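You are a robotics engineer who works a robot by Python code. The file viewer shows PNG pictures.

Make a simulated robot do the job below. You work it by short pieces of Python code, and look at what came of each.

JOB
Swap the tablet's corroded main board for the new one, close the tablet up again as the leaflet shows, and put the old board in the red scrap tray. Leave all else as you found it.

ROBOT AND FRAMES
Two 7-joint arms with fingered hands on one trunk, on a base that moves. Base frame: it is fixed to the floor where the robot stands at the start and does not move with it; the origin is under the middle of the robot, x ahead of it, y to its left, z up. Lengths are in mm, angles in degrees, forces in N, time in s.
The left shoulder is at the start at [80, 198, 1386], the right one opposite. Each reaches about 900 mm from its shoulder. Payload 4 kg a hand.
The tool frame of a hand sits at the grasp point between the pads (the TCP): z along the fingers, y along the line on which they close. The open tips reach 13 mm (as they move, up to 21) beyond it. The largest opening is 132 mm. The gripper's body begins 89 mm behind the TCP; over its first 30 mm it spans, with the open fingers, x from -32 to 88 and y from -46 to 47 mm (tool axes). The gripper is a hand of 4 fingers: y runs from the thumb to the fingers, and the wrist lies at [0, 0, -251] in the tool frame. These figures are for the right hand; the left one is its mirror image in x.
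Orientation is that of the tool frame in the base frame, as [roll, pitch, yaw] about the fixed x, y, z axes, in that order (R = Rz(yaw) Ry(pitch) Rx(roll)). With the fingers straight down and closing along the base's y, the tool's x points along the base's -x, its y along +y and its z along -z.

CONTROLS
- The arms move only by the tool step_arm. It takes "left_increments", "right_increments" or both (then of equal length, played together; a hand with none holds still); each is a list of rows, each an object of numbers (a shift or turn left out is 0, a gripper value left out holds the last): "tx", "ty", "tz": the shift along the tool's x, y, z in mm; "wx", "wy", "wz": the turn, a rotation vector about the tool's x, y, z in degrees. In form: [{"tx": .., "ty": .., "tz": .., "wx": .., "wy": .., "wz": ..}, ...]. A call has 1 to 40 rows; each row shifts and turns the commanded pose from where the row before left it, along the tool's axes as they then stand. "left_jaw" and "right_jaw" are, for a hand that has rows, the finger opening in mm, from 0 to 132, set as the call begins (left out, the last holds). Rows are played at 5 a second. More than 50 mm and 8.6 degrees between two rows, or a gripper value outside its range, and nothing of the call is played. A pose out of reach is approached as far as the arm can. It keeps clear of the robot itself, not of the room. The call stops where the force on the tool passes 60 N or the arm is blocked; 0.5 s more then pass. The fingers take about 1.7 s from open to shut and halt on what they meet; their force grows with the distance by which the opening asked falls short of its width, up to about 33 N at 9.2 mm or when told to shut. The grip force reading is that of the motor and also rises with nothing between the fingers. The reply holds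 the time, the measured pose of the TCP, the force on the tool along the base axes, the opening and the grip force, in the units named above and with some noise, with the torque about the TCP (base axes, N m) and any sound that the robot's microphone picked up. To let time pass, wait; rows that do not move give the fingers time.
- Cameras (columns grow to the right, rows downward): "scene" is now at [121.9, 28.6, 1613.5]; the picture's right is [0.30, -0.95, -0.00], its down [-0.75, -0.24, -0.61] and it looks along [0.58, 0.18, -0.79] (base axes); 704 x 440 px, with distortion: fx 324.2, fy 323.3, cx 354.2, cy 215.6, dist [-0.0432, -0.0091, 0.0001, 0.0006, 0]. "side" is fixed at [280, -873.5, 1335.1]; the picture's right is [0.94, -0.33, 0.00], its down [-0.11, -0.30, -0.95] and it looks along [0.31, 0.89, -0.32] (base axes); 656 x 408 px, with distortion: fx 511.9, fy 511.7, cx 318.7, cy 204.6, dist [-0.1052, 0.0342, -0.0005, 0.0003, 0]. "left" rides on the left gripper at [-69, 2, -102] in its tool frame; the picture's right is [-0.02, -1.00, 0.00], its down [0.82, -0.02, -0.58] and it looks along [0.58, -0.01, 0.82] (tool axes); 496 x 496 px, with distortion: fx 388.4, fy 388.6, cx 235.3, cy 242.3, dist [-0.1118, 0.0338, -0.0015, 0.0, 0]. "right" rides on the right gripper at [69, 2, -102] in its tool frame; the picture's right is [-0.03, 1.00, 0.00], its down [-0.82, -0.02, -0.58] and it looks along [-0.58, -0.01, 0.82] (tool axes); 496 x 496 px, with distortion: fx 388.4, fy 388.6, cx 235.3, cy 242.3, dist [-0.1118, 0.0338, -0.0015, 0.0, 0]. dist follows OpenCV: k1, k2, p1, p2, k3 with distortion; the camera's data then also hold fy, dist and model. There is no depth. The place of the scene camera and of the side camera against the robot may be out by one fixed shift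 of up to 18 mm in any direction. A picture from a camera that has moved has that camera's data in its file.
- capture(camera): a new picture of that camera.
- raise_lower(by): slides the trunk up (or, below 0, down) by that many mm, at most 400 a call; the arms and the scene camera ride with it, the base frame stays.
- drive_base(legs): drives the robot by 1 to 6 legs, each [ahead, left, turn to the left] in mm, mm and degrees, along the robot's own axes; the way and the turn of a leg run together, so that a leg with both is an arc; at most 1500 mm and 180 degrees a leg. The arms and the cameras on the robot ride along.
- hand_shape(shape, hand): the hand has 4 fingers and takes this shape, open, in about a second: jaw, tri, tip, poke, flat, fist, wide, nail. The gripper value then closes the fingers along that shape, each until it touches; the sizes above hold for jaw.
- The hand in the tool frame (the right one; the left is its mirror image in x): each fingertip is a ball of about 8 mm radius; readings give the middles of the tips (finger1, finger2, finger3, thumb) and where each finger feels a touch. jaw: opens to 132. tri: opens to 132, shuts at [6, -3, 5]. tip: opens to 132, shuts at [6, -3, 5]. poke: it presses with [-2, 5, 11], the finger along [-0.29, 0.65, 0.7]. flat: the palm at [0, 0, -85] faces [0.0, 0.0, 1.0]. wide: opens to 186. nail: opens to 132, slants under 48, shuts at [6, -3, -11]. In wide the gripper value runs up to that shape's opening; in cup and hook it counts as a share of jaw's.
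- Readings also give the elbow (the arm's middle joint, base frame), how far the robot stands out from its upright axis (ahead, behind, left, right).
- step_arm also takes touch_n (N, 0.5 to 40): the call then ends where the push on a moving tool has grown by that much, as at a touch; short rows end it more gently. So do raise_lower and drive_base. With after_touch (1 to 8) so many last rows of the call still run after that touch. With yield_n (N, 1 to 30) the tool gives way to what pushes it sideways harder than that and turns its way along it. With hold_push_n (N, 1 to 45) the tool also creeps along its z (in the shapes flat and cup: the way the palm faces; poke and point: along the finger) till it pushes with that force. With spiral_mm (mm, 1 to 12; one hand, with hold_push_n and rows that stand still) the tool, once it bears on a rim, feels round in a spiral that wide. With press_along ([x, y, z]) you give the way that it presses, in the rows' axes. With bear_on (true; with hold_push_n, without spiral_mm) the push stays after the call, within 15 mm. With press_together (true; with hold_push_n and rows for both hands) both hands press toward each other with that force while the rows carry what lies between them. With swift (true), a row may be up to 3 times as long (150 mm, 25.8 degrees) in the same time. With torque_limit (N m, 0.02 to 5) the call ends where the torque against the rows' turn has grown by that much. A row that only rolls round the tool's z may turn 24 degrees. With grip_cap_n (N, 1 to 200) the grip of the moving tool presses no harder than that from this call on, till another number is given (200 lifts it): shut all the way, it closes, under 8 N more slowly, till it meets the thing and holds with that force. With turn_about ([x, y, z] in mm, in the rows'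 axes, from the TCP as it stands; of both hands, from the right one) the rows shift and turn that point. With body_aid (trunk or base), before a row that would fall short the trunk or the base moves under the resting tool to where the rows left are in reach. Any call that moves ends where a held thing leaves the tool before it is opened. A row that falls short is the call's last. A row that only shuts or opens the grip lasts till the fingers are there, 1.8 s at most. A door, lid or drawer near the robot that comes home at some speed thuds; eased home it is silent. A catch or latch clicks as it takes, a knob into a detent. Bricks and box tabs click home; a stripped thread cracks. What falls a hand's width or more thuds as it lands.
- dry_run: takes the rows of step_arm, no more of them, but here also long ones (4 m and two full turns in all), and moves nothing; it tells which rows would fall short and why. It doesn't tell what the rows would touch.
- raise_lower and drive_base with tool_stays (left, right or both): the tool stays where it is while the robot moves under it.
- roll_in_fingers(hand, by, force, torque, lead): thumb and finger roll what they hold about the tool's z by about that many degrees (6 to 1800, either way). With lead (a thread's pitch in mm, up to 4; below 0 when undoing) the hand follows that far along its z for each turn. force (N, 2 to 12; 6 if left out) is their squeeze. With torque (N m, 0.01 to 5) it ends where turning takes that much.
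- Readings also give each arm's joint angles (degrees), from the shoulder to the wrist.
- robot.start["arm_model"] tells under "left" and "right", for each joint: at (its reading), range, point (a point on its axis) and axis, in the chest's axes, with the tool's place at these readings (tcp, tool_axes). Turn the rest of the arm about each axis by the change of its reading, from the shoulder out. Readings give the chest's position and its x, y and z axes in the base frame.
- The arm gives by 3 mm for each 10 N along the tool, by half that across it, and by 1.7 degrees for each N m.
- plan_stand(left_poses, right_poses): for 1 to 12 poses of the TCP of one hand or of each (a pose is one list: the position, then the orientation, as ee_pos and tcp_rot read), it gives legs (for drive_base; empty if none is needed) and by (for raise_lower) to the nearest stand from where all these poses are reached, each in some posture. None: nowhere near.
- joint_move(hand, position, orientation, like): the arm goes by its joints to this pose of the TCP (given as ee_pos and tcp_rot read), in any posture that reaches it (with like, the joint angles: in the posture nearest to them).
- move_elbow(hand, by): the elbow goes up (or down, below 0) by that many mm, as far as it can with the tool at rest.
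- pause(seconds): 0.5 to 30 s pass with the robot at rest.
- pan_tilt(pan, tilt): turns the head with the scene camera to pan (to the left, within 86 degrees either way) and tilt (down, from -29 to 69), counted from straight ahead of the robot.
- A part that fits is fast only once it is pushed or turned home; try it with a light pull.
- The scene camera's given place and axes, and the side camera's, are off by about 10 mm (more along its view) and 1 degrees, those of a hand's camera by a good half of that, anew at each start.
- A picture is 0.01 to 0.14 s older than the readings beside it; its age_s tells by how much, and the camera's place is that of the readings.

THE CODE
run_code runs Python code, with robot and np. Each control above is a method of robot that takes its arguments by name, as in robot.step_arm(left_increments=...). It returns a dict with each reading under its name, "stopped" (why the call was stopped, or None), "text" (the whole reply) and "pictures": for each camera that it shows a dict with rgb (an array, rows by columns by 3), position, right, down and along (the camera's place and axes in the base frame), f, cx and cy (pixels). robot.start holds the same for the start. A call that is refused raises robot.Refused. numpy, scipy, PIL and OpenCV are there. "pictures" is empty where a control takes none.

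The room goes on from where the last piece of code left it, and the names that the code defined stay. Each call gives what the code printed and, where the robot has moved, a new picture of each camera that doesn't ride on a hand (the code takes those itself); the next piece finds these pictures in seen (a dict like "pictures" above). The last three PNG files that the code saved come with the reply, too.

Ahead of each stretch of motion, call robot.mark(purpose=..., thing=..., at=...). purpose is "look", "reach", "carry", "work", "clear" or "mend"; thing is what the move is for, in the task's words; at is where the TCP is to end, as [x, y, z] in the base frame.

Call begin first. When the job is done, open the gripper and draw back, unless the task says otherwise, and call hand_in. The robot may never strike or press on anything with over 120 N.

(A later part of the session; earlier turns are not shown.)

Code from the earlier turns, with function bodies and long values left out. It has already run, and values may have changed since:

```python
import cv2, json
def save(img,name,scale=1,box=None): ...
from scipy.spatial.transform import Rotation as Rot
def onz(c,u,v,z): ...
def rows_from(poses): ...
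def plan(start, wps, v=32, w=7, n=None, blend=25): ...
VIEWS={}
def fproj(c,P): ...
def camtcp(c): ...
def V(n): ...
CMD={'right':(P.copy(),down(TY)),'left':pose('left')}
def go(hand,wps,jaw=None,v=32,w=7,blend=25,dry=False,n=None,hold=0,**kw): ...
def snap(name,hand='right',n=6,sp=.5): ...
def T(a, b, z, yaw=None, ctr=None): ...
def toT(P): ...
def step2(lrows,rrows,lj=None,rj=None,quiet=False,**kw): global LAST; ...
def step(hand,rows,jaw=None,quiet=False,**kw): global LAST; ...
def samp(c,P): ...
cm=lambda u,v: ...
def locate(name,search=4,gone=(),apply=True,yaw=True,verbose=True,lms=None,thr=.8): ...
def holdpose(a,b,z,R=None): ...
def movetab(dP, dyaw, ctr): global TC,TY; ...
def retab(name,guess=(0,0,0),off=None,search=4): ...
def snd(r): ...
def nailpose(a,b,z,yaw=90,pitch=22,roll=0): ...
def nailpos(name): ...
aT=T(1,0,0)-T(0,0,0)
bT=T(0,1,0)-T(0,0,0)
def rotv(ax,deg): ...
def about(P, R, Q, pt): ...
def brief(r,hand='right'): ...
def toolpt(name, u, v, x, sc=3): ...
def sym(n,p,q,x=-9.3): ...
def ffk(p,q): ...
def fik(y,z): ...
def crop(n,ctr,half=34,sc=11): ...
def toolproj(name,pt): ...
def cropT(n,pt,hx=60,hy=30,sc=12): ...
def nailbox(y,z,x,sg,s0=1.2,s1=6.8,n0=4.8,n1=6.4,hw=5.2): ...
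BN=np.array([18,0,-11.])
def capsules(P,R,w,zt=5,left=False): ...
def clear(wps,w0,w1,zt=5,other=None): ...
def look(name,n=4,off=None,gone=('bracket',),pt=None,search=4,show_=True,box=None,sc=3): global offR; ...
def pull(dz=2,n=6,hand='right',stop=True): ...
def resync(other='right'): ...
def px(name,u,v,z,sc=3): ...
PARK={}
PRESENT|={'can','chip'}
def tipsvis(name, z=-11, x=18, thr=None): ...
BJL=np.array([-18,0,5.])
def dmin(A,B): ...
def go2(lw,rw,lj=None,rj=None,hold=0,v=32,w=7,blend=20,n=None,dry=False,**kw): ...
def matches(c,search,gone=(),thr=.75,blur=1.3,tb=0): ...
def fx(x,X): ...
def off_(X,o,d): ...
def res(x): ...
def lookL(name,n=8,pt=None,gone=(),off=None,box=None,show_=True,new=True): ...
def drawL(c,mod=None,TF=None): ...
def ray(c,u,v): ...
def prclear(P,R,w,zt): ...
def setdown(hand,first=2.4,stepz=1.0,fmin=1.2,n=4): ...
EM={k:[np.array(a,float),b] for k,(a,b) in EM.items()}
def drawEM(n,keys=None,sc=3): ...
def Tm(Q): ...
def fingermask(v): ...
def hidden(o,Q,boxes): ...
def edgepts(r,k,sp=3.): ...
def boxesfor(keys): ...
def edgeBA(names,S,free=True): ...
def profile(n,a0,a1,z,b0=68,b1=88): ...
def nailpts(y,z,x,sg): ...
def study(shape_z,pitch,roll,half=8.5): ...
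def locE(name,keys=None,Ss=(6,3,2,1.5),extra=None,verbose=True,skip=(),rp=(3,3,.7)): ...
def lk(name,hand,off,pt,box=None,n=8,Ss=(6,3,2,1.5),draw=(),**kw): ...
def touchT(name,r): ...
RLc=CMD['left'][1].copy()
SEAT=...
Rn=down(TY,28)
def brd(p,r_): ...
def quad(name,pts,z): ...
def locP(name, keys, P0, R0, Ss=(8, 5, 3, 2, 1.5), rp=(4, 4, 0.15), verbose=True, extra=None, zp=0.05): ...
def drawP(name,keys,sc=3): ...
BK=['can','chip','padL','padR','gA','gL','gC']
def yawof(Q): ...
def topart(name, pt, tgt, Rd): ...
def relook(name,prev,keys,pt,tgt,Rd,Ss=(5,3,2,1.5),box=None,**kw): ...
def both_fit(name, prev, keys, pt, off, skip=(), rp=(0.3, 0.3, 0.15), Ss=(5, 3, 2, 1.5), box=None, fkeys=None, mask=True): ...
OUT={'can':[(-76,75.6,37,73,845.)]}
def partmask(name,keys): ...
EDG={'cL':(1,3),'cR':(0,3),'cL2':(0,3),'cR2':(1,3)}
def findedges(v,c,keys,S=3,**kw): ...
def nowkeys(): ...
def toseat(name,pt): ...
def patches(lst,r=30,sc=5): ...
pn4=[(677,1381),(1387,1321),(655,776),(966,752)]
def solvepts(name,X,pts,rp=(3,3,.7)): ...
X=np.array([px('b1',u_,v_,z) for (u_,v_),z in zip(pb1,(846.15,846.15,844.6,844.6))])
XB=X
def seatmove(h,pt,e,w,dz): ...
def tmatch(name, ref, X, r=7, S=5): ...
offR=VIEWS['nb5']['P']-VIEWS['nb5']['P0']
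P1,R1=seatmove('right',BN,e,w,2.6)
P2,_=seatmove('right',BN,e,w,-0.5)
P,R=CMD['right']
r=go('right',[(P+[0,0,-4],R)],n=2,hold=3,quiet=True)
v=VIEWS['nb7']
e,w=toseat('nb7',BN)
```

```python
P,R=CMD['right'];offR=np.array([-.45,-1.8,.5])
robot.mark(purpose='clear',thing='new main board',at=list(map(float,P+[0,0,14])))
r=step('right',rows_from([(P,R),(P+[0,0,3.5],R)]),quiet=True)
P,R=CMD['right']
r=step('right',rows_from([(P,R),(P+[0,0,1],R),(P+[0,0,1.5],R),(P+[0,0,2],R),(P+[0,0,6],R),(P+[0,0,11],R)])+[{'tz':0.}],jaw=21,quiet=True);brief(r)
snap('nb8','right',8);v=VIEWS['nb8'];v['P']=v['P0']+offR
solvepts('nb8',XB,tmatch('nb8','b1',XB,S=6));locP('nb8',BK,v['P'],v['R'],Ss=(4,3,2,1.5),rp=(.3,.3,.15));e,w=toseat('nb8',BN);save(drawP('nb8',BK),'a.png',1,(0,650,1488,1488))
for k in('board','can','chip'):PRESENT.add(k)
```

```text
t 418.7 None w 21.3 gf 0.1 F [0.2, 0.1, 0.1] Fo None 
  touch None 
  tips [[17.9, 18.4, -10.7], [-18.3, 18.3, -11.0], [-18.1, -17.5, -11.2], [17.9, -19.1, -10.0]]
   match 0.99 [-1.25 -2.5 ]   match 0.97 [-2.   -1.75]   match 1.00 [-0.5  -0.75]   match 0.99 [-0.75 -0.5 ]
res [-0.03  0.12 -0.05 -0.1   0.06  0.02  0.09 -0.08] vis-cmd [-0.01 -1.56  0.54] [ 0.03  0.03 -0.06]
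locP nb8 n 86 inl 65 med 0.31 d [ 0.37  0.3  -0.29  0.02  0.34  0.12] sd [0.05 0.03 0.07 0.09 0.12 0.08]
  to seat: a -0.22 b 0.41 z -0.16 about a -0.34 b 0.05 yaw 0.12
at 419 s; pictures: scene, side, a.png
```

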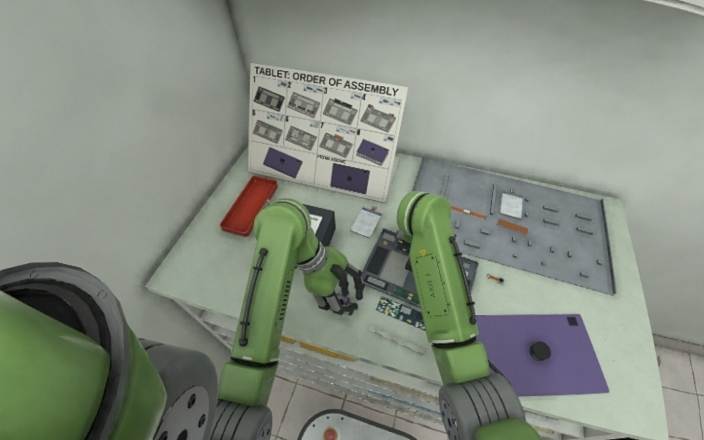

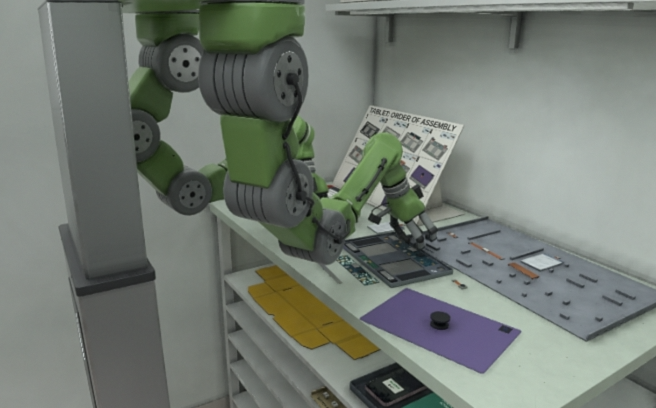

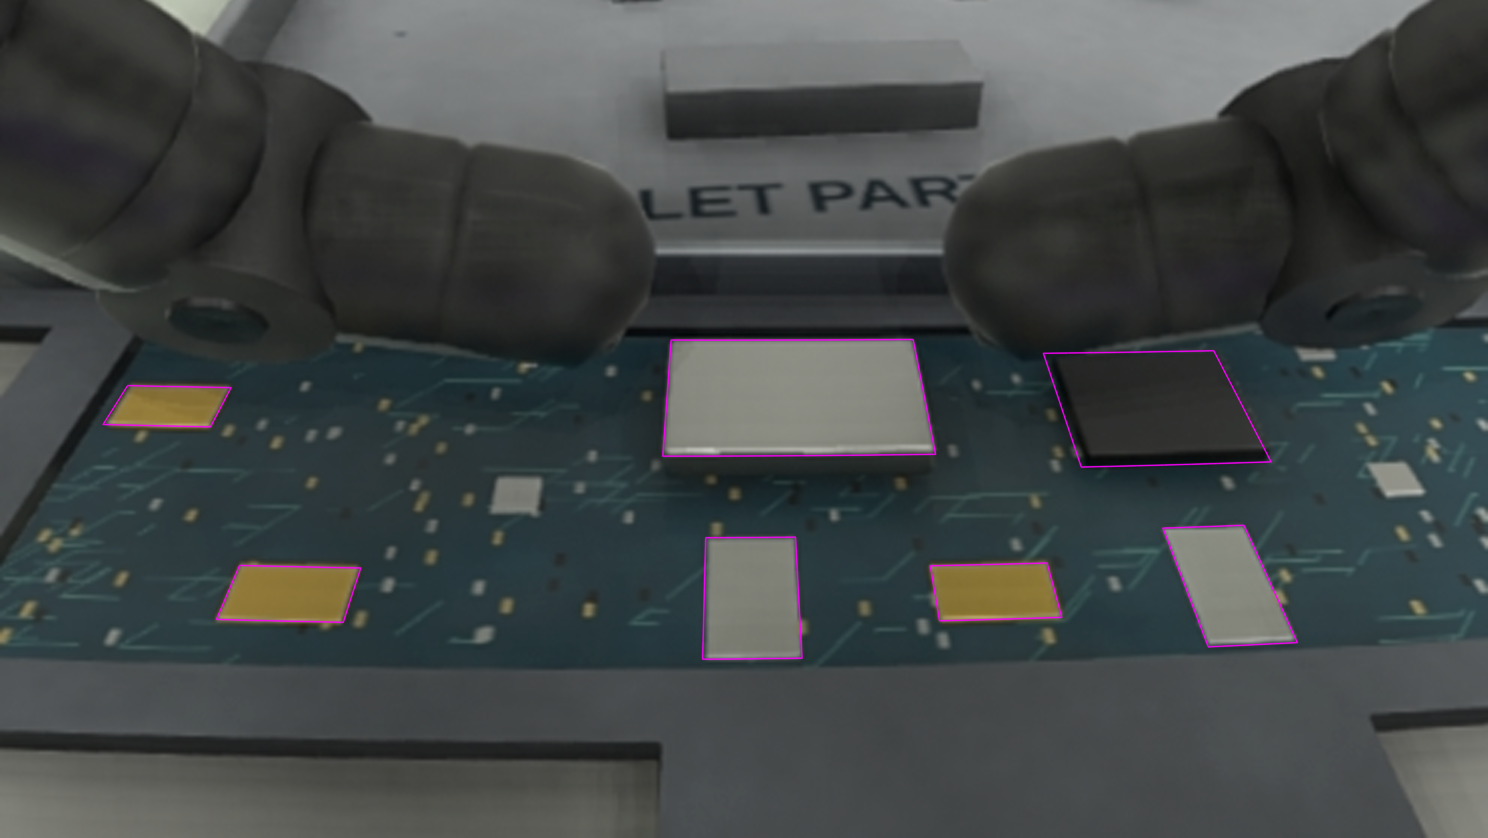

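```python
EM['camPlug']=[quad('c1',[(428,1040),(496,1040),(484,1107),(412,1107)],847.0),'light']
EM['camFlex']=[quad('c1',[(505,1043),(700,1041),(700,1109),(495,1112)],846.5),'any'];EDG['camFlex']=(2,3)
EM['cdPlug']=[quad('L19',[(740,870),(801,870),(801,900),(739,900)],847.0),'light']
EM['cdFlex']=[quad('L19',[(738,906),(800,905),(798,945),(736,945)],846.5),'any'];EDG['cdFlex']=(2,3)
for k in('camPlug','camFlex','cdPlug','cdFlex'):print(k,EM[k][0])
CK=['card','cardlab','cdPlug','cdFlex'];MK=['cam','camPlug','camFlex']
OUT['card']=[(-117.5,-85,55.2,72.5,848.7),(-86,-66,59,68.5,847.2)];OUT['cam']=[(91.2,105.4,56,70.1,848.5),(66,92,58.5,67.5,847.2)]
for nm in('L17','L19','L20'):
    v=VIEWS[nm];P_,R_=locP(nm,CK,v['P'],v['R'],Ss=(3,2,1.5));print(np.round(toT(P_+R_@BJL),2),np.round(toT(v['P']+v['R']@BJL),2))
for nm in('L21','cd_0'):
    P_,R_=locP(nm,CK,*SEAT['card'],Ss=(5,3,2,1.5),rp=(.3,.3,.15));print(np.round(toT(P_+R_@BJL),2))
snap('cd_2','left',10);v=VIEWS['cd_2'];Rm=camtcp(v)[1];R0=rotv([0,0,1],yawof(SEAT['card'][1]@Rm.T)+2)@Rm
P_,R_=locP('cd_2',CK,T(-97.3,62.3,857.7+11)-R0@BJL,R0,Ss=(12,8,5,3,2,1.5));print(np.round(toT(P_+R_@BJL),2),yawof(R_@SEAT['card'][1].T))
save(drawP('cd_2',CK),'b.png',1.5,(400,750,1150,1350))
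```

```text
camPlug [ 66.96  72.87  59.08  67.26 847.  ]
camFlex [ 73.63  90.33  59.08  67.42 846.5 ]
cdPlug [-73.4  -66.92  59.86  67.64 847.  ]
cdFlex [-81.64 -73.86  60.09  67.6  846.5 ]
locP L17 n 35 inl 31 med 0.25 d [ 0.02  0.12  0.16 -0.03 -0.01  0.06] sd [0.06 0.2  0.2  0.07 0.07 0.1 ]
[-97.86  63.83 858.27] [-97.74  63.81 858.12]
locP L19 n 32 inl 25 med 0.21 d [ 0.01 -0.61 -0.84 -0.03 -0.01 -0.03] sd [0.06 0.21 0.21 0.07 0.07 0.1 ]
[-96.65  62.25 856.48] [-97.27  62.28 857.33]
locP L20 n 26 inl 19 med 0.30 d [ 0.28 -2.6  -3.15 -0.01 -0.01 -0.48] sd [0.07 0.26 0.28 0.07 0.07 0.12]
[-94.64  62.8  854.5 ] [-97.27  62.61 857.65]
locP L21 n 22 inl 18 med 0.41 d [ 1.57 -4.64 -3.87 -4.24 -0.11  0.24] sd [0.28 0.29 0.25 0.2  0.71 0.48]
[-91.59  63.7  852.77]
locP cd_0 n 25 inl 21 med 0.24 d [ 1.39 -2.31 -1.64 -3.04  0.35 -0.12] sd [0.24 0.25 0.23 0.18 0.67 0.43]
[-94.21  63.72 855.28]
locP cd_2 n 44 inl 29 med 0.32 d [-1.54 -1.43 -2.21 -0.04  0.   -0.65] sd [0.08 0.22 0.25 0.07 0.07 0.16]
[-95.98  60.81 866.48] 1.3469772698692724
at 419 s; pictures: b.png
```

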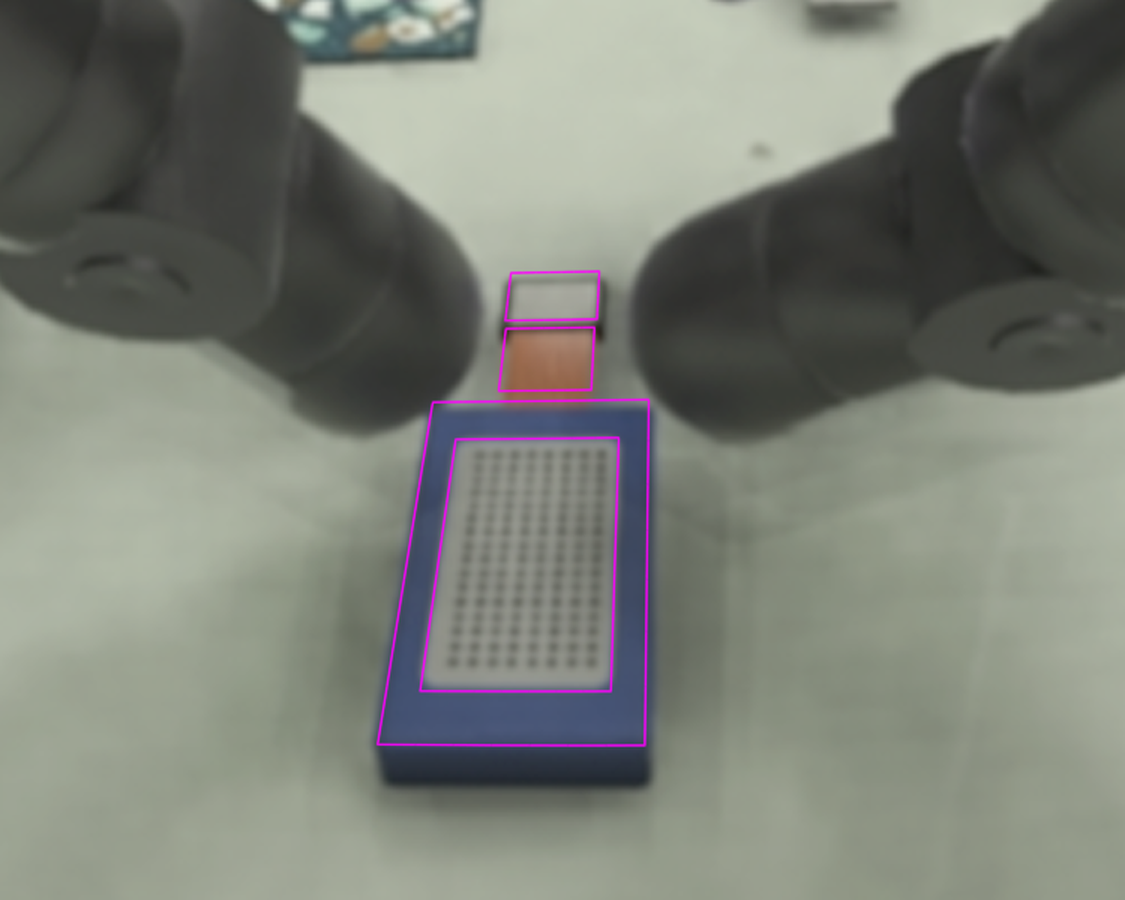

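```python
def rd(name):
    v=VIEWS[name];P,R=camtcp(v);return (P+v['tcp'][0])/2
for nm in('L17','L19','L20','L21','cd_0','cd_park0','cd_park','cd_1','cd_2'):
    v=VIEWS[nm];R=camtcp(v)[1];print(nm,np.round(v['tcp'][0]+R@BJL,1),np.round(camtcp(v)[0]+R@BJL,1),np.round(v['P0']+R@BJL,1),np.round(v['P']+v['R']@BJL,1) if nm[0]=='L' else '')
for nm,z in(('L20',857.65),('L21',858.5),('cd_0',858.5),('cd_park0',858.3),('cd_park',859.5),('cd_2',868.5)):
    v=VIEWS[nm];Rm=camtcp(v)[1];R0=rotv([0,0,1],yawof(SEAT['card'][1]@Rm.T))@Rm
    P_,R_=locP(nm,CK,T(-97.3,62.3,z)-R0@BJL,R0,Ss=(8,5,3,2,1.5),zp=5,verbose=False);print(nm,np.round(toT(P_+R_@BJL),2),round(yawof(R_@SEAT['card'][1].T),2))
save(np.hstack([drawP(n_,CK)[800:1300,600:950] for n_ in('L20','cd_0','cd_park','cd_2')]),'b.png')
```

```text
L17 [866.3 201.3 856.7] [865.5 200.5 856.5] [864.  201.  850.8] [866.7 202.4 858.1]
L19 [864.4 200.5 856.3] [863.  198.9 855.3] [862.7 200.9 850.7] [865.3 201.9 857.3]
L20 [865.  200.8 857.3] [864.8 199.5 855.6] [863.1 200.9 850.7] [865.6 201.9 857.7]
L21 [864.7 200.7 859.9] [864.  200.2 858.8] [863.1 200.9 858.7] [866.  202.8 863.2]
cd_0 [662.5 218.8 858. ] [663.1 218.5 856.7] [661.5 220.3 854.7] 
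cd_park0 [662.7 219.4 854.9] [662.8 219.8 853.4] [661.5 220.4 851.7] 
cd_park [662.8 218.9 854.8] [662.9 219.3 853.3] [661.5 220.4 852.2] 
cd_1 [660.8 219.6 862.1] [660.1 220.7 862.3] [661.5 220.4 863.7] 
cd_2 [661.8 220.1 864.1] [660.6 219.8 862.2] [661.5 220.4 863.7] 
L20 [-97.43  62.35 857.64] -1.73
L21 [-97.91  62.88 858.48] 0.37
cd_0 [-97.69  63.54 858.49] 2.02
cd_park0 [-97.61  63.18 858.28] 2.21
cd_park [-97.4   61.31 859.49] 1.73
cd_2 [-97.8   60.51 868.47] 1.54
at 419 s; pictures: b.png
```

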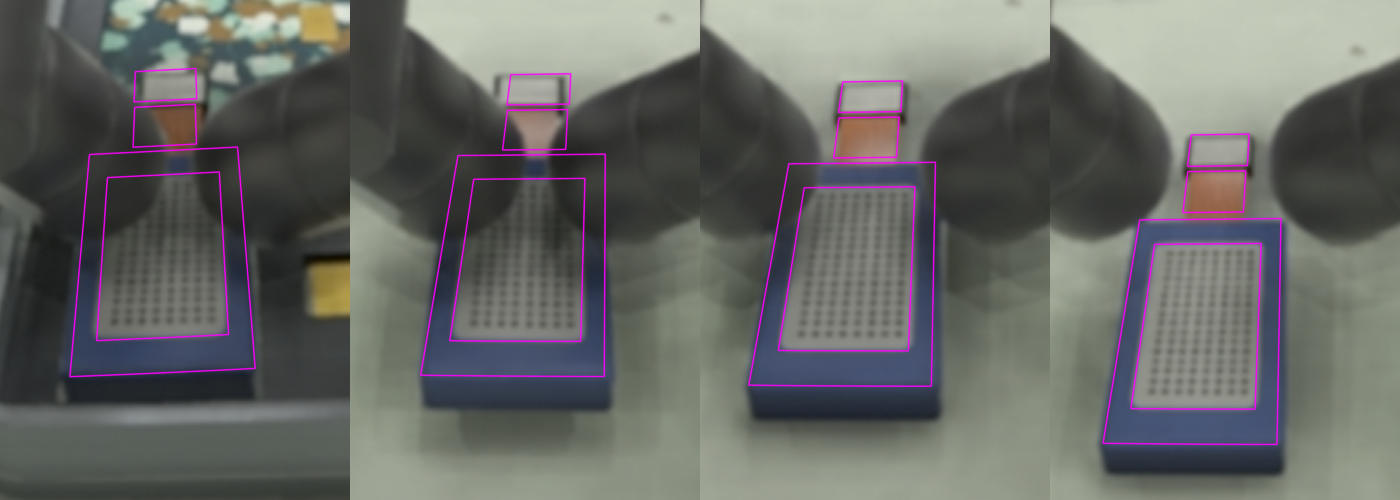

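```python
v=VIEWS['cd_2'];Rm=camtcp(v)[1];R0=rotv([0,0,1],yawof(SEAT['card'][1]@Rm.T))@Rm
P_,R_=locP('cd_2',CK,T(-97.3,62.3,867.1)-R0@BJL,R0,Ss=(8,5,3,2,1.5),zp=5);print(np.round(toT(P_+R_@BJL),2))
tgC=T(-98.3,62.6,857.5)
lw=[topart('cd_2',BJL,tgC,SEAT['card'][1])]
Pc,Rc2=PARK['cam'];Pr,Rr=CMD['right']
Pt=Pc-4.3*aT+[0,0,9]
rw=[(Pr+[0,0,10]+10*aT,Rr),(Pt+[0,0,14],Rc2),(Pt,Rc2)]
pl=plan(CMD['left'],lw,n=5);pr=plan(CMD['right'],rw,n=10,blend=20);pl+=[pl[-1]]*5
lr=rows_from(pl)+[{'tz':0.}]*2;rr=rows_from(pr)+[{'tz':0.}]*2
t=robot.dry_run(left_increments=lr,right_increments=rr)['text'];print(t[:40])
if 'every row' in t:
    robot.mark(purpose='reach',thing='card module (left hand) and camera module (right hand)',at=list(map(float,lw[0][0])))
    r=step2(lr,rr,None,12.5,quiet=True);brief(r,'left');brief(r)
    relook('cd_3','cd_2',CK,BJL,tgC,SEAT['card'][1],box=(400,750,1150,1350),zp=1)
    relook('ca_1','ca_park',MK,BN,T(98.3,62.5,865),SEAT['cam'][1],Ss=(12,8,5,3,2,1.5),box=(200,750,1200,1350))
```

```text
locP cd_2 n 42 inl 30 med 0.50 d [-1.17 -0.86 -0.01 -0.02  0.01  1.42] sd [0.07 0.07 0.06 0.07 0.07 0.16]
[-96.55  60.71 867.08]
  move [ 1.79  1.85 -9.58] yaw -1.42
every row is in reach
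left fingertips at
t 421.2 None w 8.7 gf 0.1 F [0.06, -0.03, 0.16] Fo [0.02, -0.02, -0.22] 
  touch None 
  tips [[-18.0, 12.9, 5.4], [17.0, 12.3, 5.2], [17.3, -12.4, 5.9], [-19.0, -12.4, 5.7]]
t 421.2 None w 12.4 gf 0.0 F [0.02, -0.02, -0.22] Fo [0.06, -0.03, 0.16] 
  touch None 
  tips [[17.3, 14.3, -11.4], [-18.2, 14.3, -11.3], [-18.2, -13.3, -11.5], [18.0, -14.6, -10.6]]
locP cd_3 n 33 inl 23 med 0.30 d [-0.87  1.64  0.18 -0.04 -0.01 -0.1 ] sd [0.05 0.21 0.2  0.07 0.07 0.11]
  rel [-99.99  61.89 857.67] yaw -0.10
locP ca_1 n 33 inl 29 med 0.19 d [ 0.81 -1.01 -1.19 -0.01  0.    1.95] sd [0.16 0.07 0.14 0.07 0.07 0.16]
  rel [100.09  63.24 863.81] yaw 1.95
at 421 s; pictures: scene, side, b.png, a.png
```

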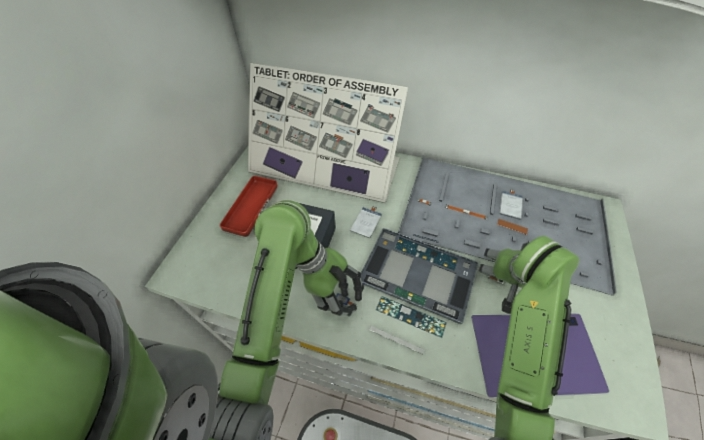

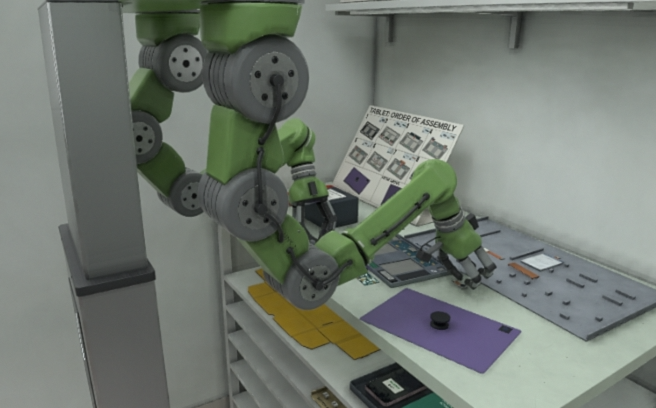

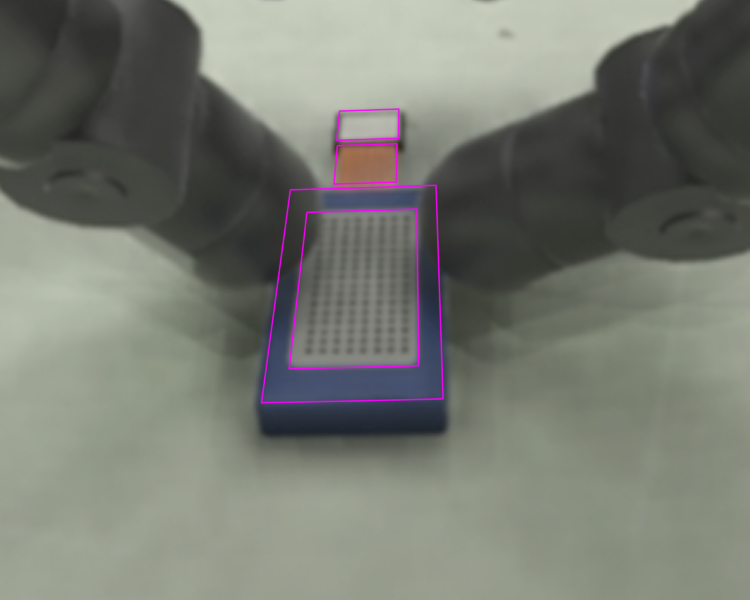

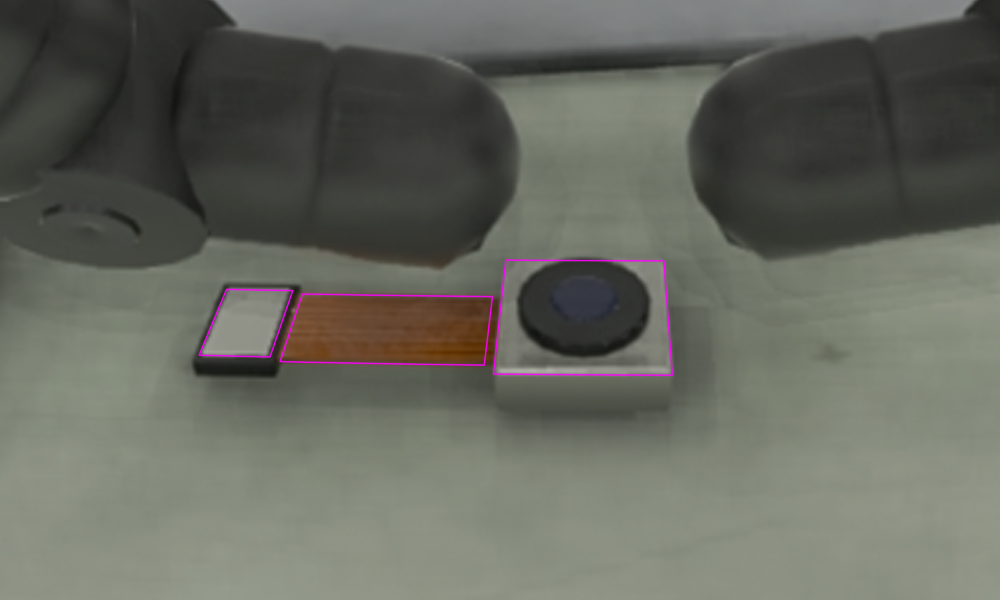

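```python
v=VIEWS['cd_3'];print(np.round(rd('cd_3')+camtcp(v)[1]@BJL,1),np.round(rd('cd_park0')+camtcp(VIEWS['cd_park0'])[1]@BJL,1))
tgM=T(98.35,62.6,856.0)
Pl,Rl=CMD['left']
pl=plan(CMD['left'],[(Pl+0.6*bT,Rl)],n=2);pl+=[pl[-1]]*2;pr=plan(CMD['right'],[topart('ca_1',BN,tgM,SEAT['cam'][1])],n=4)
r=step2(rows_from(pl)+[{'tz':0.}]*3,rows_from(pr)+[{'tz':0.}]*3,0,None,quiet=True,grip_cap_n=14);brief(r,'left');brief(r)
CK2=['card','cardlab','cdPlug']
relook('cd_4','cd_3',CK2,BJL,T(-99.5,62.6,857.3),SEAT['card'][1],box=(400,750,1150,1350),zp=2,Ss=(4,3,2,1.5))
relook('ca_2','ca_1',MK,BN,tgM,SEAT['cam'][1],Ss=(5,3,2,1.5),box=(200,750,1200,1350),zp=1)
```

```text
[662.1 222.3 853.3] [662.8 219.6 854.1]
  move [-0.72  1.71 -7.81] yaw -1.95
t 422.8 None w 0.0 gf 6.2 F [0.52, -0.25, 1.76] Fo [0.05, -0.03, 0.36] 
  touch [[-22.3, 7.0, 13.5], None, None, [-20.8, -10.4, 15.0]] 
  tips [[-18.3, 7.7, 6.0], [17.9, 6.6, 3.3], [18.1, -5.0, 5.3], [-19.5, -9.5, 6.5]]
t 422.8 None w 12.4 gf 0.0 F [0.05, -0.03, 0.36] Fo [0.52, -0.25, 1.76] 
  touch None 
  tips [[17.3, 14.3, -11.4], [-18.2, 14.3, -11.3], [-18.2, -13.3, -11.5], [18.0, -14.6, -10.6]]
locP cd_4 n 16 inl 12 med 0.23 d [-0.46 -0.75  0.03 -0.02 -0.01 -1.91] sd [0.07 0.14 0.15 0.07 0.07 0.14]
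  rel [-98.75  62.55 857.33] yaw -1.91
locP ca_2 n 13 inl 13 med 0.20 d [-0.07  0.3  -0.03  0.    0.   -0.39] sd [0.32 0.14 0.25 0.07 0.07 0.28]
  rel [ 97.91  62.56 855.97] yaw -0.39
at 423 s; pictures: scene, side, b.png, a.png
```

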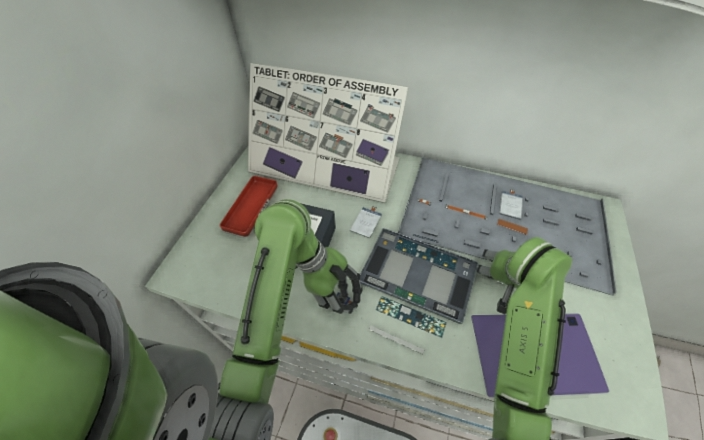

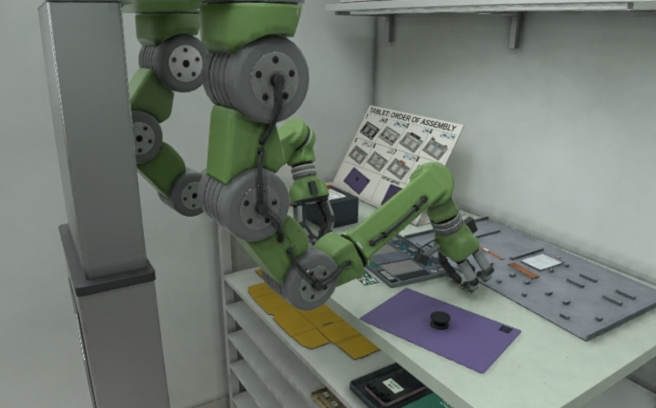

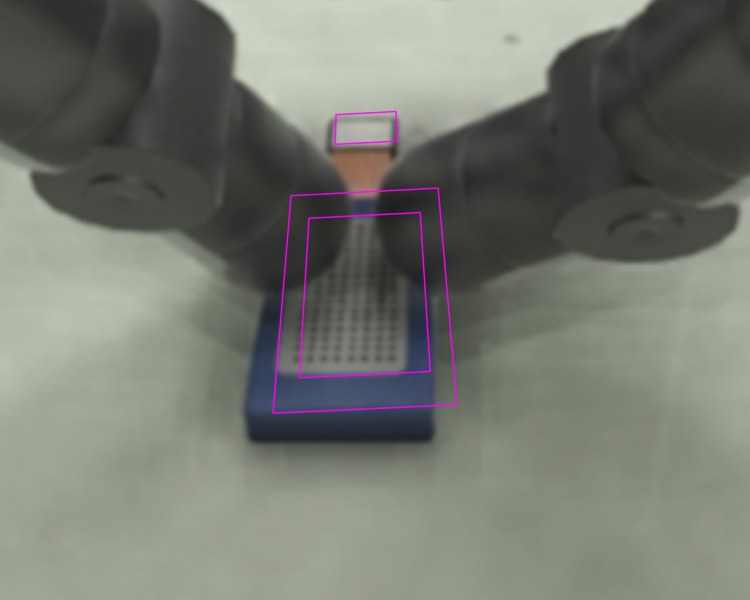

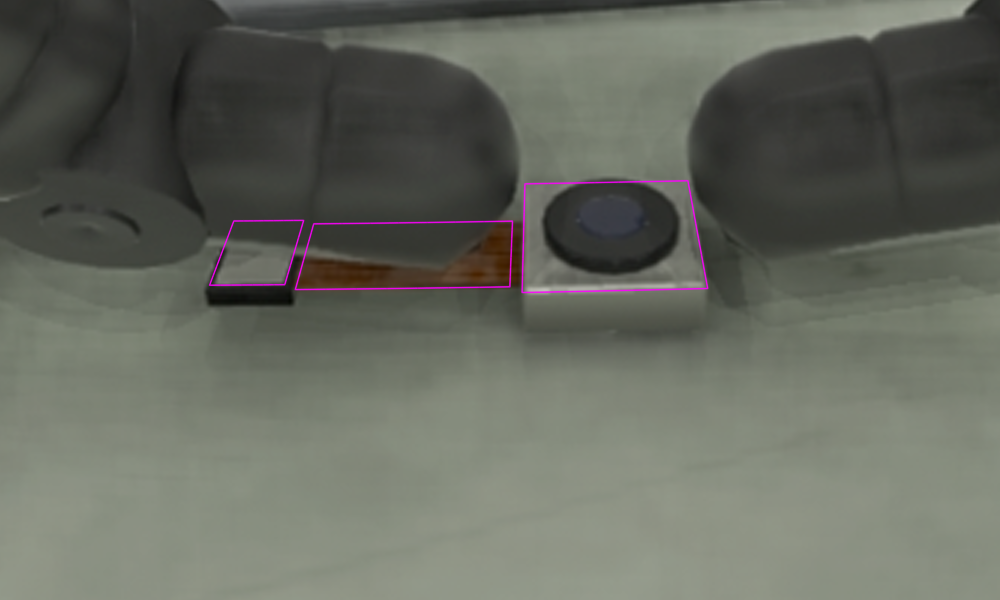

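```python
Pl,Rl=CMD['left']
pl=plan(CMD['left'],[(Pl+[0,0,10],Rl)],n=4);Pr,Rr=CMD['right'];pr=plan(CMD['right'],[(Pr+0.4*aT+[0,0,-.2],Rr)],n=1);pr+=[pr[-1]]*3
robot.mark(purpose='carry',thing='card module',at=list(map(float,SEAT['card'][0])))
r=step2(rows_from(pl)+[{'tz':0.}]*3,rows_from(pr)+[{'tz':0.}]*3,None,0,quiet=True,grip_cap_n=14);brief(r,'left');brief(r)
snap('cd_5','left',10);v=VIEWS['cd_5'];Rm=camtcp(v)[1];R0=rotv([0,0,1],yawof(SEAT['card'][1]@Rm.T)+2)@Rm
P_,R_=locP('cd_5',CK2,T(-98.7,61,857.8)-R0@BJL,R0,Ss=(8,5,3,2,1.5),zp=2,rp=(.5,1,.15));print(np.round(toT(P_+R_@BJL),2),yawof(R_@SEAT['card'][1].T))
save(drawP('cd_5',CK2),'b.png',1.5,(400,750,1150,1350))
relook('ca_3','ca_2',MK,BN,tgM,SEAT['cam'][1],Ss=(5,3,2,1.5),box=(200,750,1200,1350),zp=1)
```

```text
t 424.3 None w 0.0 gf 6.0 F [-0.03, 0.08, -0.14] Fo [-0.45, -0.43, 0.48] 
  touch [[-22.5, 6.8, 14.0], None, None, [-20.7, -10.8, 15.1]] 
  tips [[-18.3, 7.7, 6.0], [17.9, 6.6, 3.3], [18.1, -5.0, 5.3], [-19.5, -9.5, 6.5]]
t 424.3 None w 1.6 gf 14.2 F [-0.45, -0.43, 0.48] Fo [-0.03, 0.08, -0.14] 
  touch [[21.6, 6.9, -1.8], None, None, [21.5, -6.7, -1.8]] 
  tips [[18.8, 12.1, -10.4], [-18.0, 4.7, -11.3], [-17.9, -4.5, -12.1], [18.6, -10.6, -10.1]]
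locP cd_5 n 22 inl 14 med 0.33 d [ 0.18 -0.   -0.05 -2.08 -0.   -0.22] sd [0.28 0.15 0.14 0.15 0.29 0.64]
[-98.23  61.2  857.24] 1.78141561166741
few
Traceback (most recent call last):
  File "code238", line 8, in <module>
    relook('ca_3','ca_2',MK,BN,tgM,SEAT['cam'][1],Ss=(5,3,2,1.5),box=(200,750,1200,1350),zp=1)
    ~~~~~~^^^^^^^^^^^^^^^^^^^^^^^^^^^^^^^^^^^^^^^^^^^^^^^^^^^^^^^^^^^^^^^^^^^^^^^^^^^^^^^^^^^^
  File "code224", line 10, in relook
    P_,R_=locP(name,keys,tgt-R0@pt,R0,Ss=Ss,**kw);print('  rel',np.round(toT(P_+R_@pt),2),'yaw %.2f'%yawof(R_@Rd.T));save(drawP(name,keys),'a.png' if h=='right' else 'b.png',1,box)
    ^^^^^
TypeError: cannot unpack non-iterable NoneType object
at 424 s; pictures: scene, side, b.png
```

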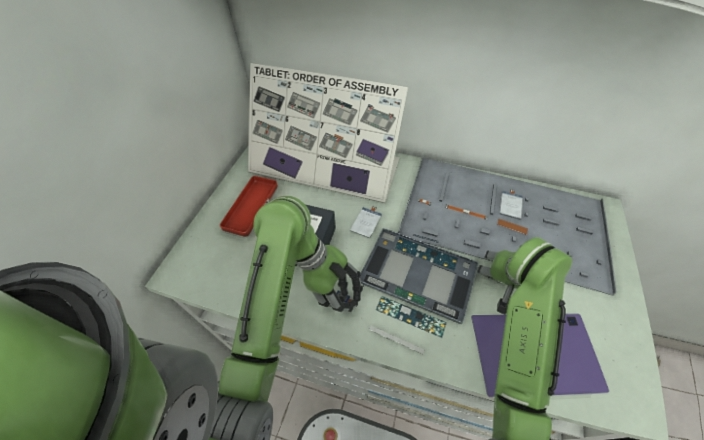

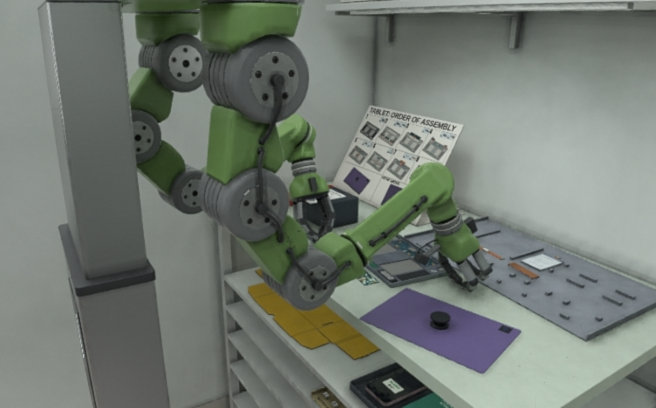

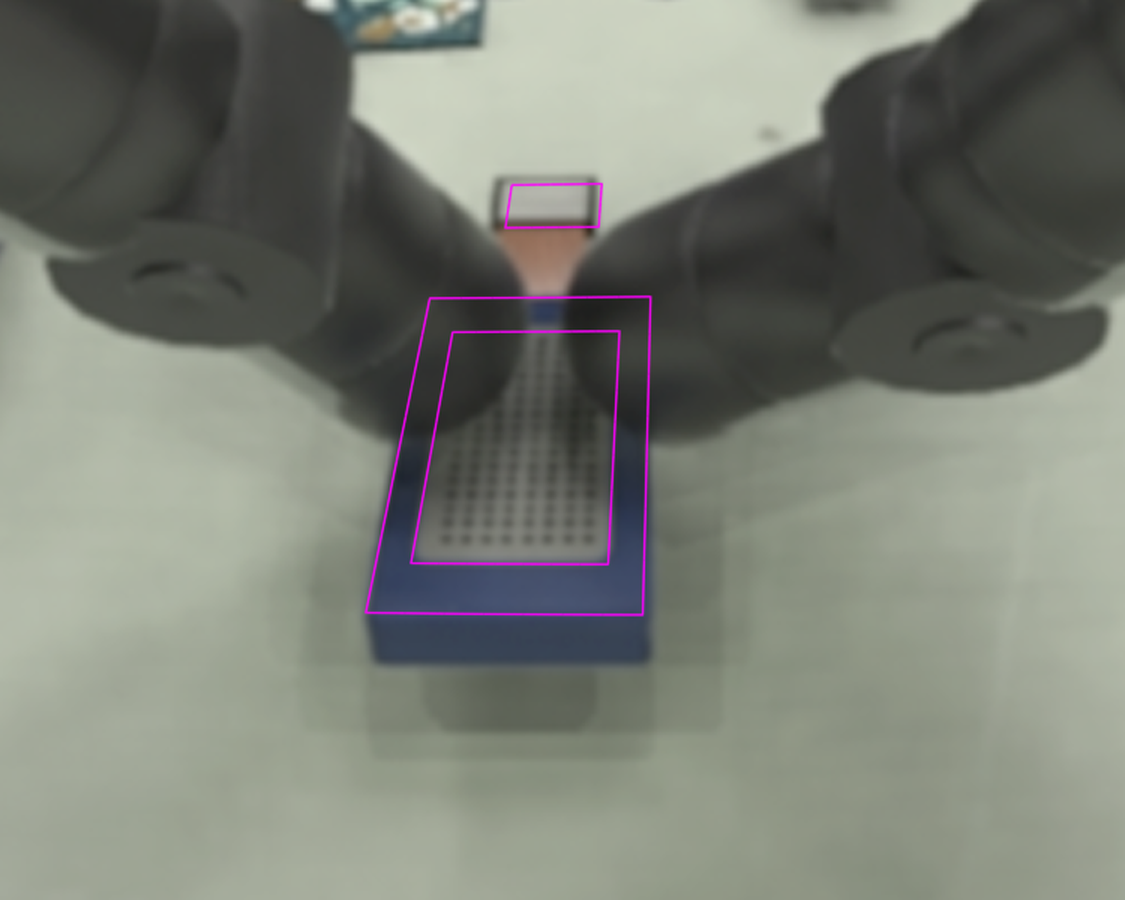

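```python
def tightmask(name):
    v=VIEWS[name];m=fingermask(v)>0;f=cv2.GaussianBlur(v['rgb'].astype(np.float32),(0,0),.7)
    g=f.mean(2);ch=np.maximum(abs(f[:,:,0]-f[:,:,1]),abs(f[:,:,2]-f[:,:,1]))
    dark=((g<(78 if v['hand']=='left' else 85))&(ch<14)).astype(np.uint8)
    dark=cv2.morphologyEx(dark,cv2.MORPH_OPEN,np.ones((5,5),np.uint8))
    v['fm']=(m&(cv2.dilate(dark,np.ones((5,5),np.uint8))>0)).astype(np.uint8);v['fl']=cv2.GaussianBlur(v['rgb'].astype(np.float32),(0,0),.5)
for nm in('cd_5','ca_3','L20','c3','c4'):tightmask(nm)
P_,R_=locP('L20',CK2,*SEAT['card'],Ss=(3,2,1.5),zp=.3,rp=(.5,.5,.15));print(np.round(toT(P_+R_@BJL),2),np.round(np.degrees(Rot.from_matrix(R_@SEAT['card'][1].T).as_rotvec()),2))
v=VIEWS['cd_5'];Rm=camtcp(v)[1];R0=rotv([0,0,1],yawof(SEAT['card'][1]@Rm.T)+1.3)@Rm
P_,R_=locP('cd_5',CK2,T(-98.7,61,857.6)-R0@BJL,R0,Ss=(5,3,2,1.5),zp=.5,rp=(.3,.3,.15));print(np.round(toT(P_+R_@BJL),2),np.round(np.degrees(Rot.from_matrix(R_@SEAT['card'][1].T).as_rotvec()),2))
im=drawP('cd_5',CK2);fm=cv2.resize(VIEWS['cd_5']['fm'][::-1,::-1],None,fx=3,fy=3,interpolation=cv2.INTER_NEAREST)>0;im[fm]=im[fm]*.7+np.array([0,50,0])
save(im,'b.png',1.5,(400,750,1150,1350))
P_,R_=locP('c3',MK,*SEAT['cam'],Ss=(3,2,1.5),zp=1,rp=(1,1,.15));print(np.round(toT(P_+R_@BN),2))
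P_,R_=locP('ca_3',MK,*SEAT['cam'],Ss=(5,3,2,1.5),zp=1,rp=(1,1,.15));print(np.round(toT(P_+R_@BN),2))
im=drawP('ca_3',MK);fm=cv2.resize(VIEWS['ca_3']['fm'][::-1,::-1],None,fx=3,fy=3,interpolation=cv2.INTER_NEAREST)>0;im[fm]=im[fm]*.7+np.array([0,50,0]);save(im,'a.png',1.3,(200,750,1200,1350))
```

```text
locP L20 n 27 inl 22 med 0.41 d [ 0.27 -2.87 -2.86 -2.26 -0.31 -0.29] sd [0.17 0.3  0.27 0.21 0.48 0.11]
[-93.9   62.75 854.24] [-2.26 -0.31 -0.29]
locP cd_5 n 31 inl 21 med 0.44 d [ 0.1  -1.36 -1.15 -2.74  0.03 -1.03] sd [0.23 0.3  0.27 0.19 0.63 0.18]
[-96.73  61.19 855.79] [-2.98 -0.27  0.28]
few
Traceback (most recent call last):
  File "code239", line 13, in <module>
    P_,R_=locP('c3',MK,*SEAT['cam'],Ss=(3,2,1.5),zp=1,rp=(1,1,.15));print(np.round(toT(P_+R_@BN),2))
    ^^^^^
TypeError: cannot unpack non-iterable NoneType object
at 424 s; pictures: b.png
```

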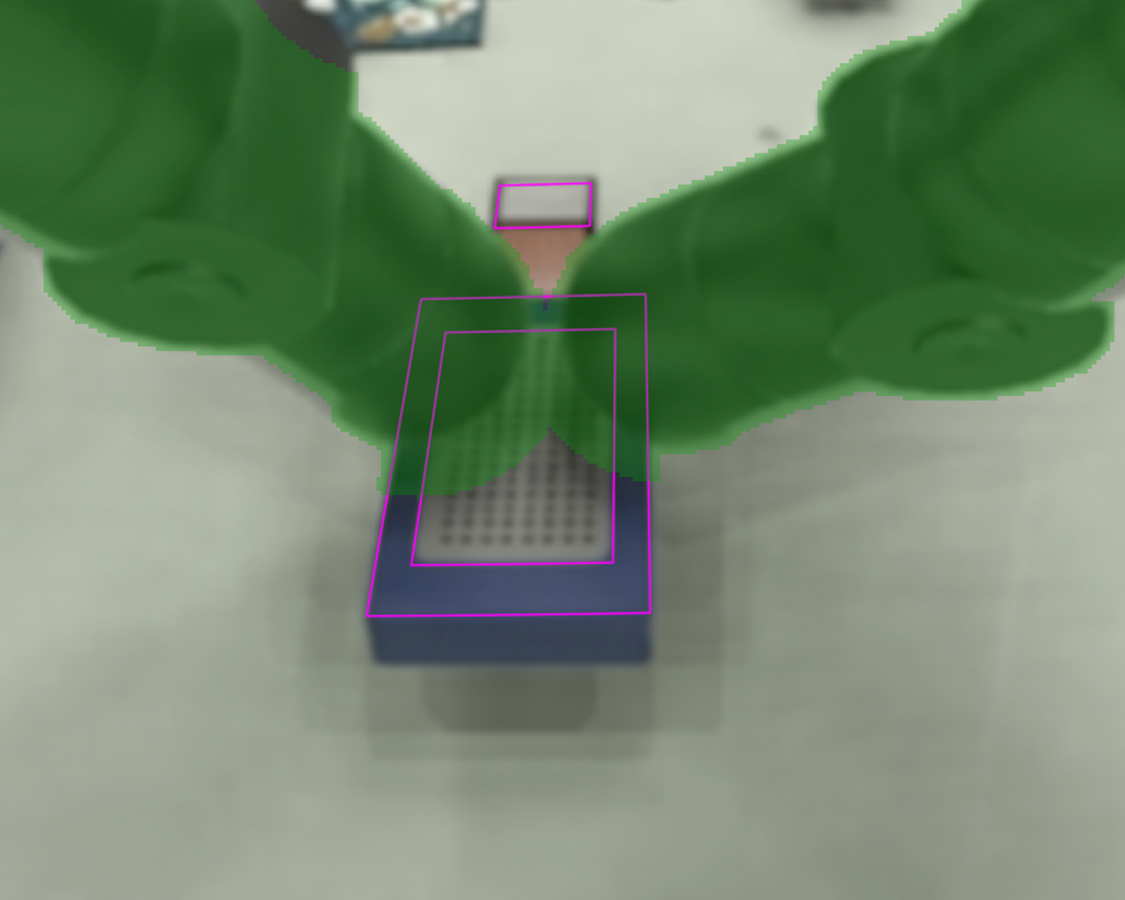

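```python
Rcd=rotv([0,0,1],.55)@SEAT['card'][1]
v=VIEWS['L20'];offL=np.array([2.6,1.3,3.6])
Rl_cmd=rotv([0,0,1],.55)@RLc
Pcd=T(-98.2,61.15,857.5+7)-Rcd@BJL-offL
offR=np.array([-1.2,-1.4,0.])
Pca=T(98.3,62.5,856.3+7)-Rn@BN-offR
Pl,Rl=CMD['left'];Pr,Rr=CMD['right']
lw=[(Pl+[0,0,16],Rl),(Pcd+[0,0,14],Rl_cmd),(Pcd,Rl_cmd)]
rw=[(Pr+[0,0,22],Rr),(Pca+[0,0,12],Rn),(Pca,Rn)]
print([round(prclear(p+offL,r_,0,5)) for p,r_ in plan(CMD['left'],lw,n=14)])
if go2(lw,rw,n=14,dry=True):
    robot.mark(purpose='carry',thing='card module (left hand) and camera module (right hand)',at=list(map(float,Pcd+offL-[0,0,7])))
    r=go2(lw,rw,n=14,hold=2);brief(r,'left');brief(r)
    EM['pkCard']=[np.array([-117.8,-84.8,54.85,72.85,846.15]),'pocket'];EM['pkCam']=[np.array([90.9,105.8,55.6,70.5,846.15]),'pocket']
    snap('cd_6','left',10);snap('ca_4','right',8)
    VIEWS['cd_6']['P']=VIEWS['cd_6']['P0']+offL;VIEWS['ca_4']['P']=VIEWS['ca_4']['P0']+offR
    save(drawEM('cd_6',nowkeys()),'b.png');save(drawEM('ca_4',nowkeys()),'a.png',1,(0,650,1488,1488))
```

```text
[22, 26, 30, 26, 25, 24, 24, 23, 24, 25, 27, 29, 33, 31, 27]
14 rows every row is in reach
left fingertips at the last pose, as now bent (base frame): [[854.0, 200.0, 859.0], [856.0, 169.0, 876.0], [868.0, 169.0, 876.0], [872.0, 203.0, 860.0]]
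right fingertips at the last pose, as now bent (base frame): [[881.0, 19.0, 862.0], [912.0, 14.0, 881.0], [913.0, 4.0, 881.0]
t 427.7 None w 0.0 gf 6.1 F [0.01, -0.28, 0.37] Fo [0.01, 0.25, -0.23] 
  touch [[-22.3, 8.0, 14.6], None, None, [-21.1, -10.2, 14.8]] 
  tips [[-17.5, 9.0, 5.9], [18.0, 7.1, 5.3], [18.1, -5.0, 5.3], [-20.0, -8.8, 6.3]]
t 427.7 None w 1.2 gf 14.2 F [0.01, 0.25, -0.23] Fo [0.01, -0.28, 0.37] 
  touch [[22.8, 6.9, -2.1], None, None, [21.7, -7.8, -1.6]] 
  tips [[18.8, 12.1, -10.4], [-18.0, 4.7, -11.3], [-17.9, -4.5, -12.1], [18.9, -11.2, -9.8]]
at 428 s; pictures: scene, side, b.png, a.png
```

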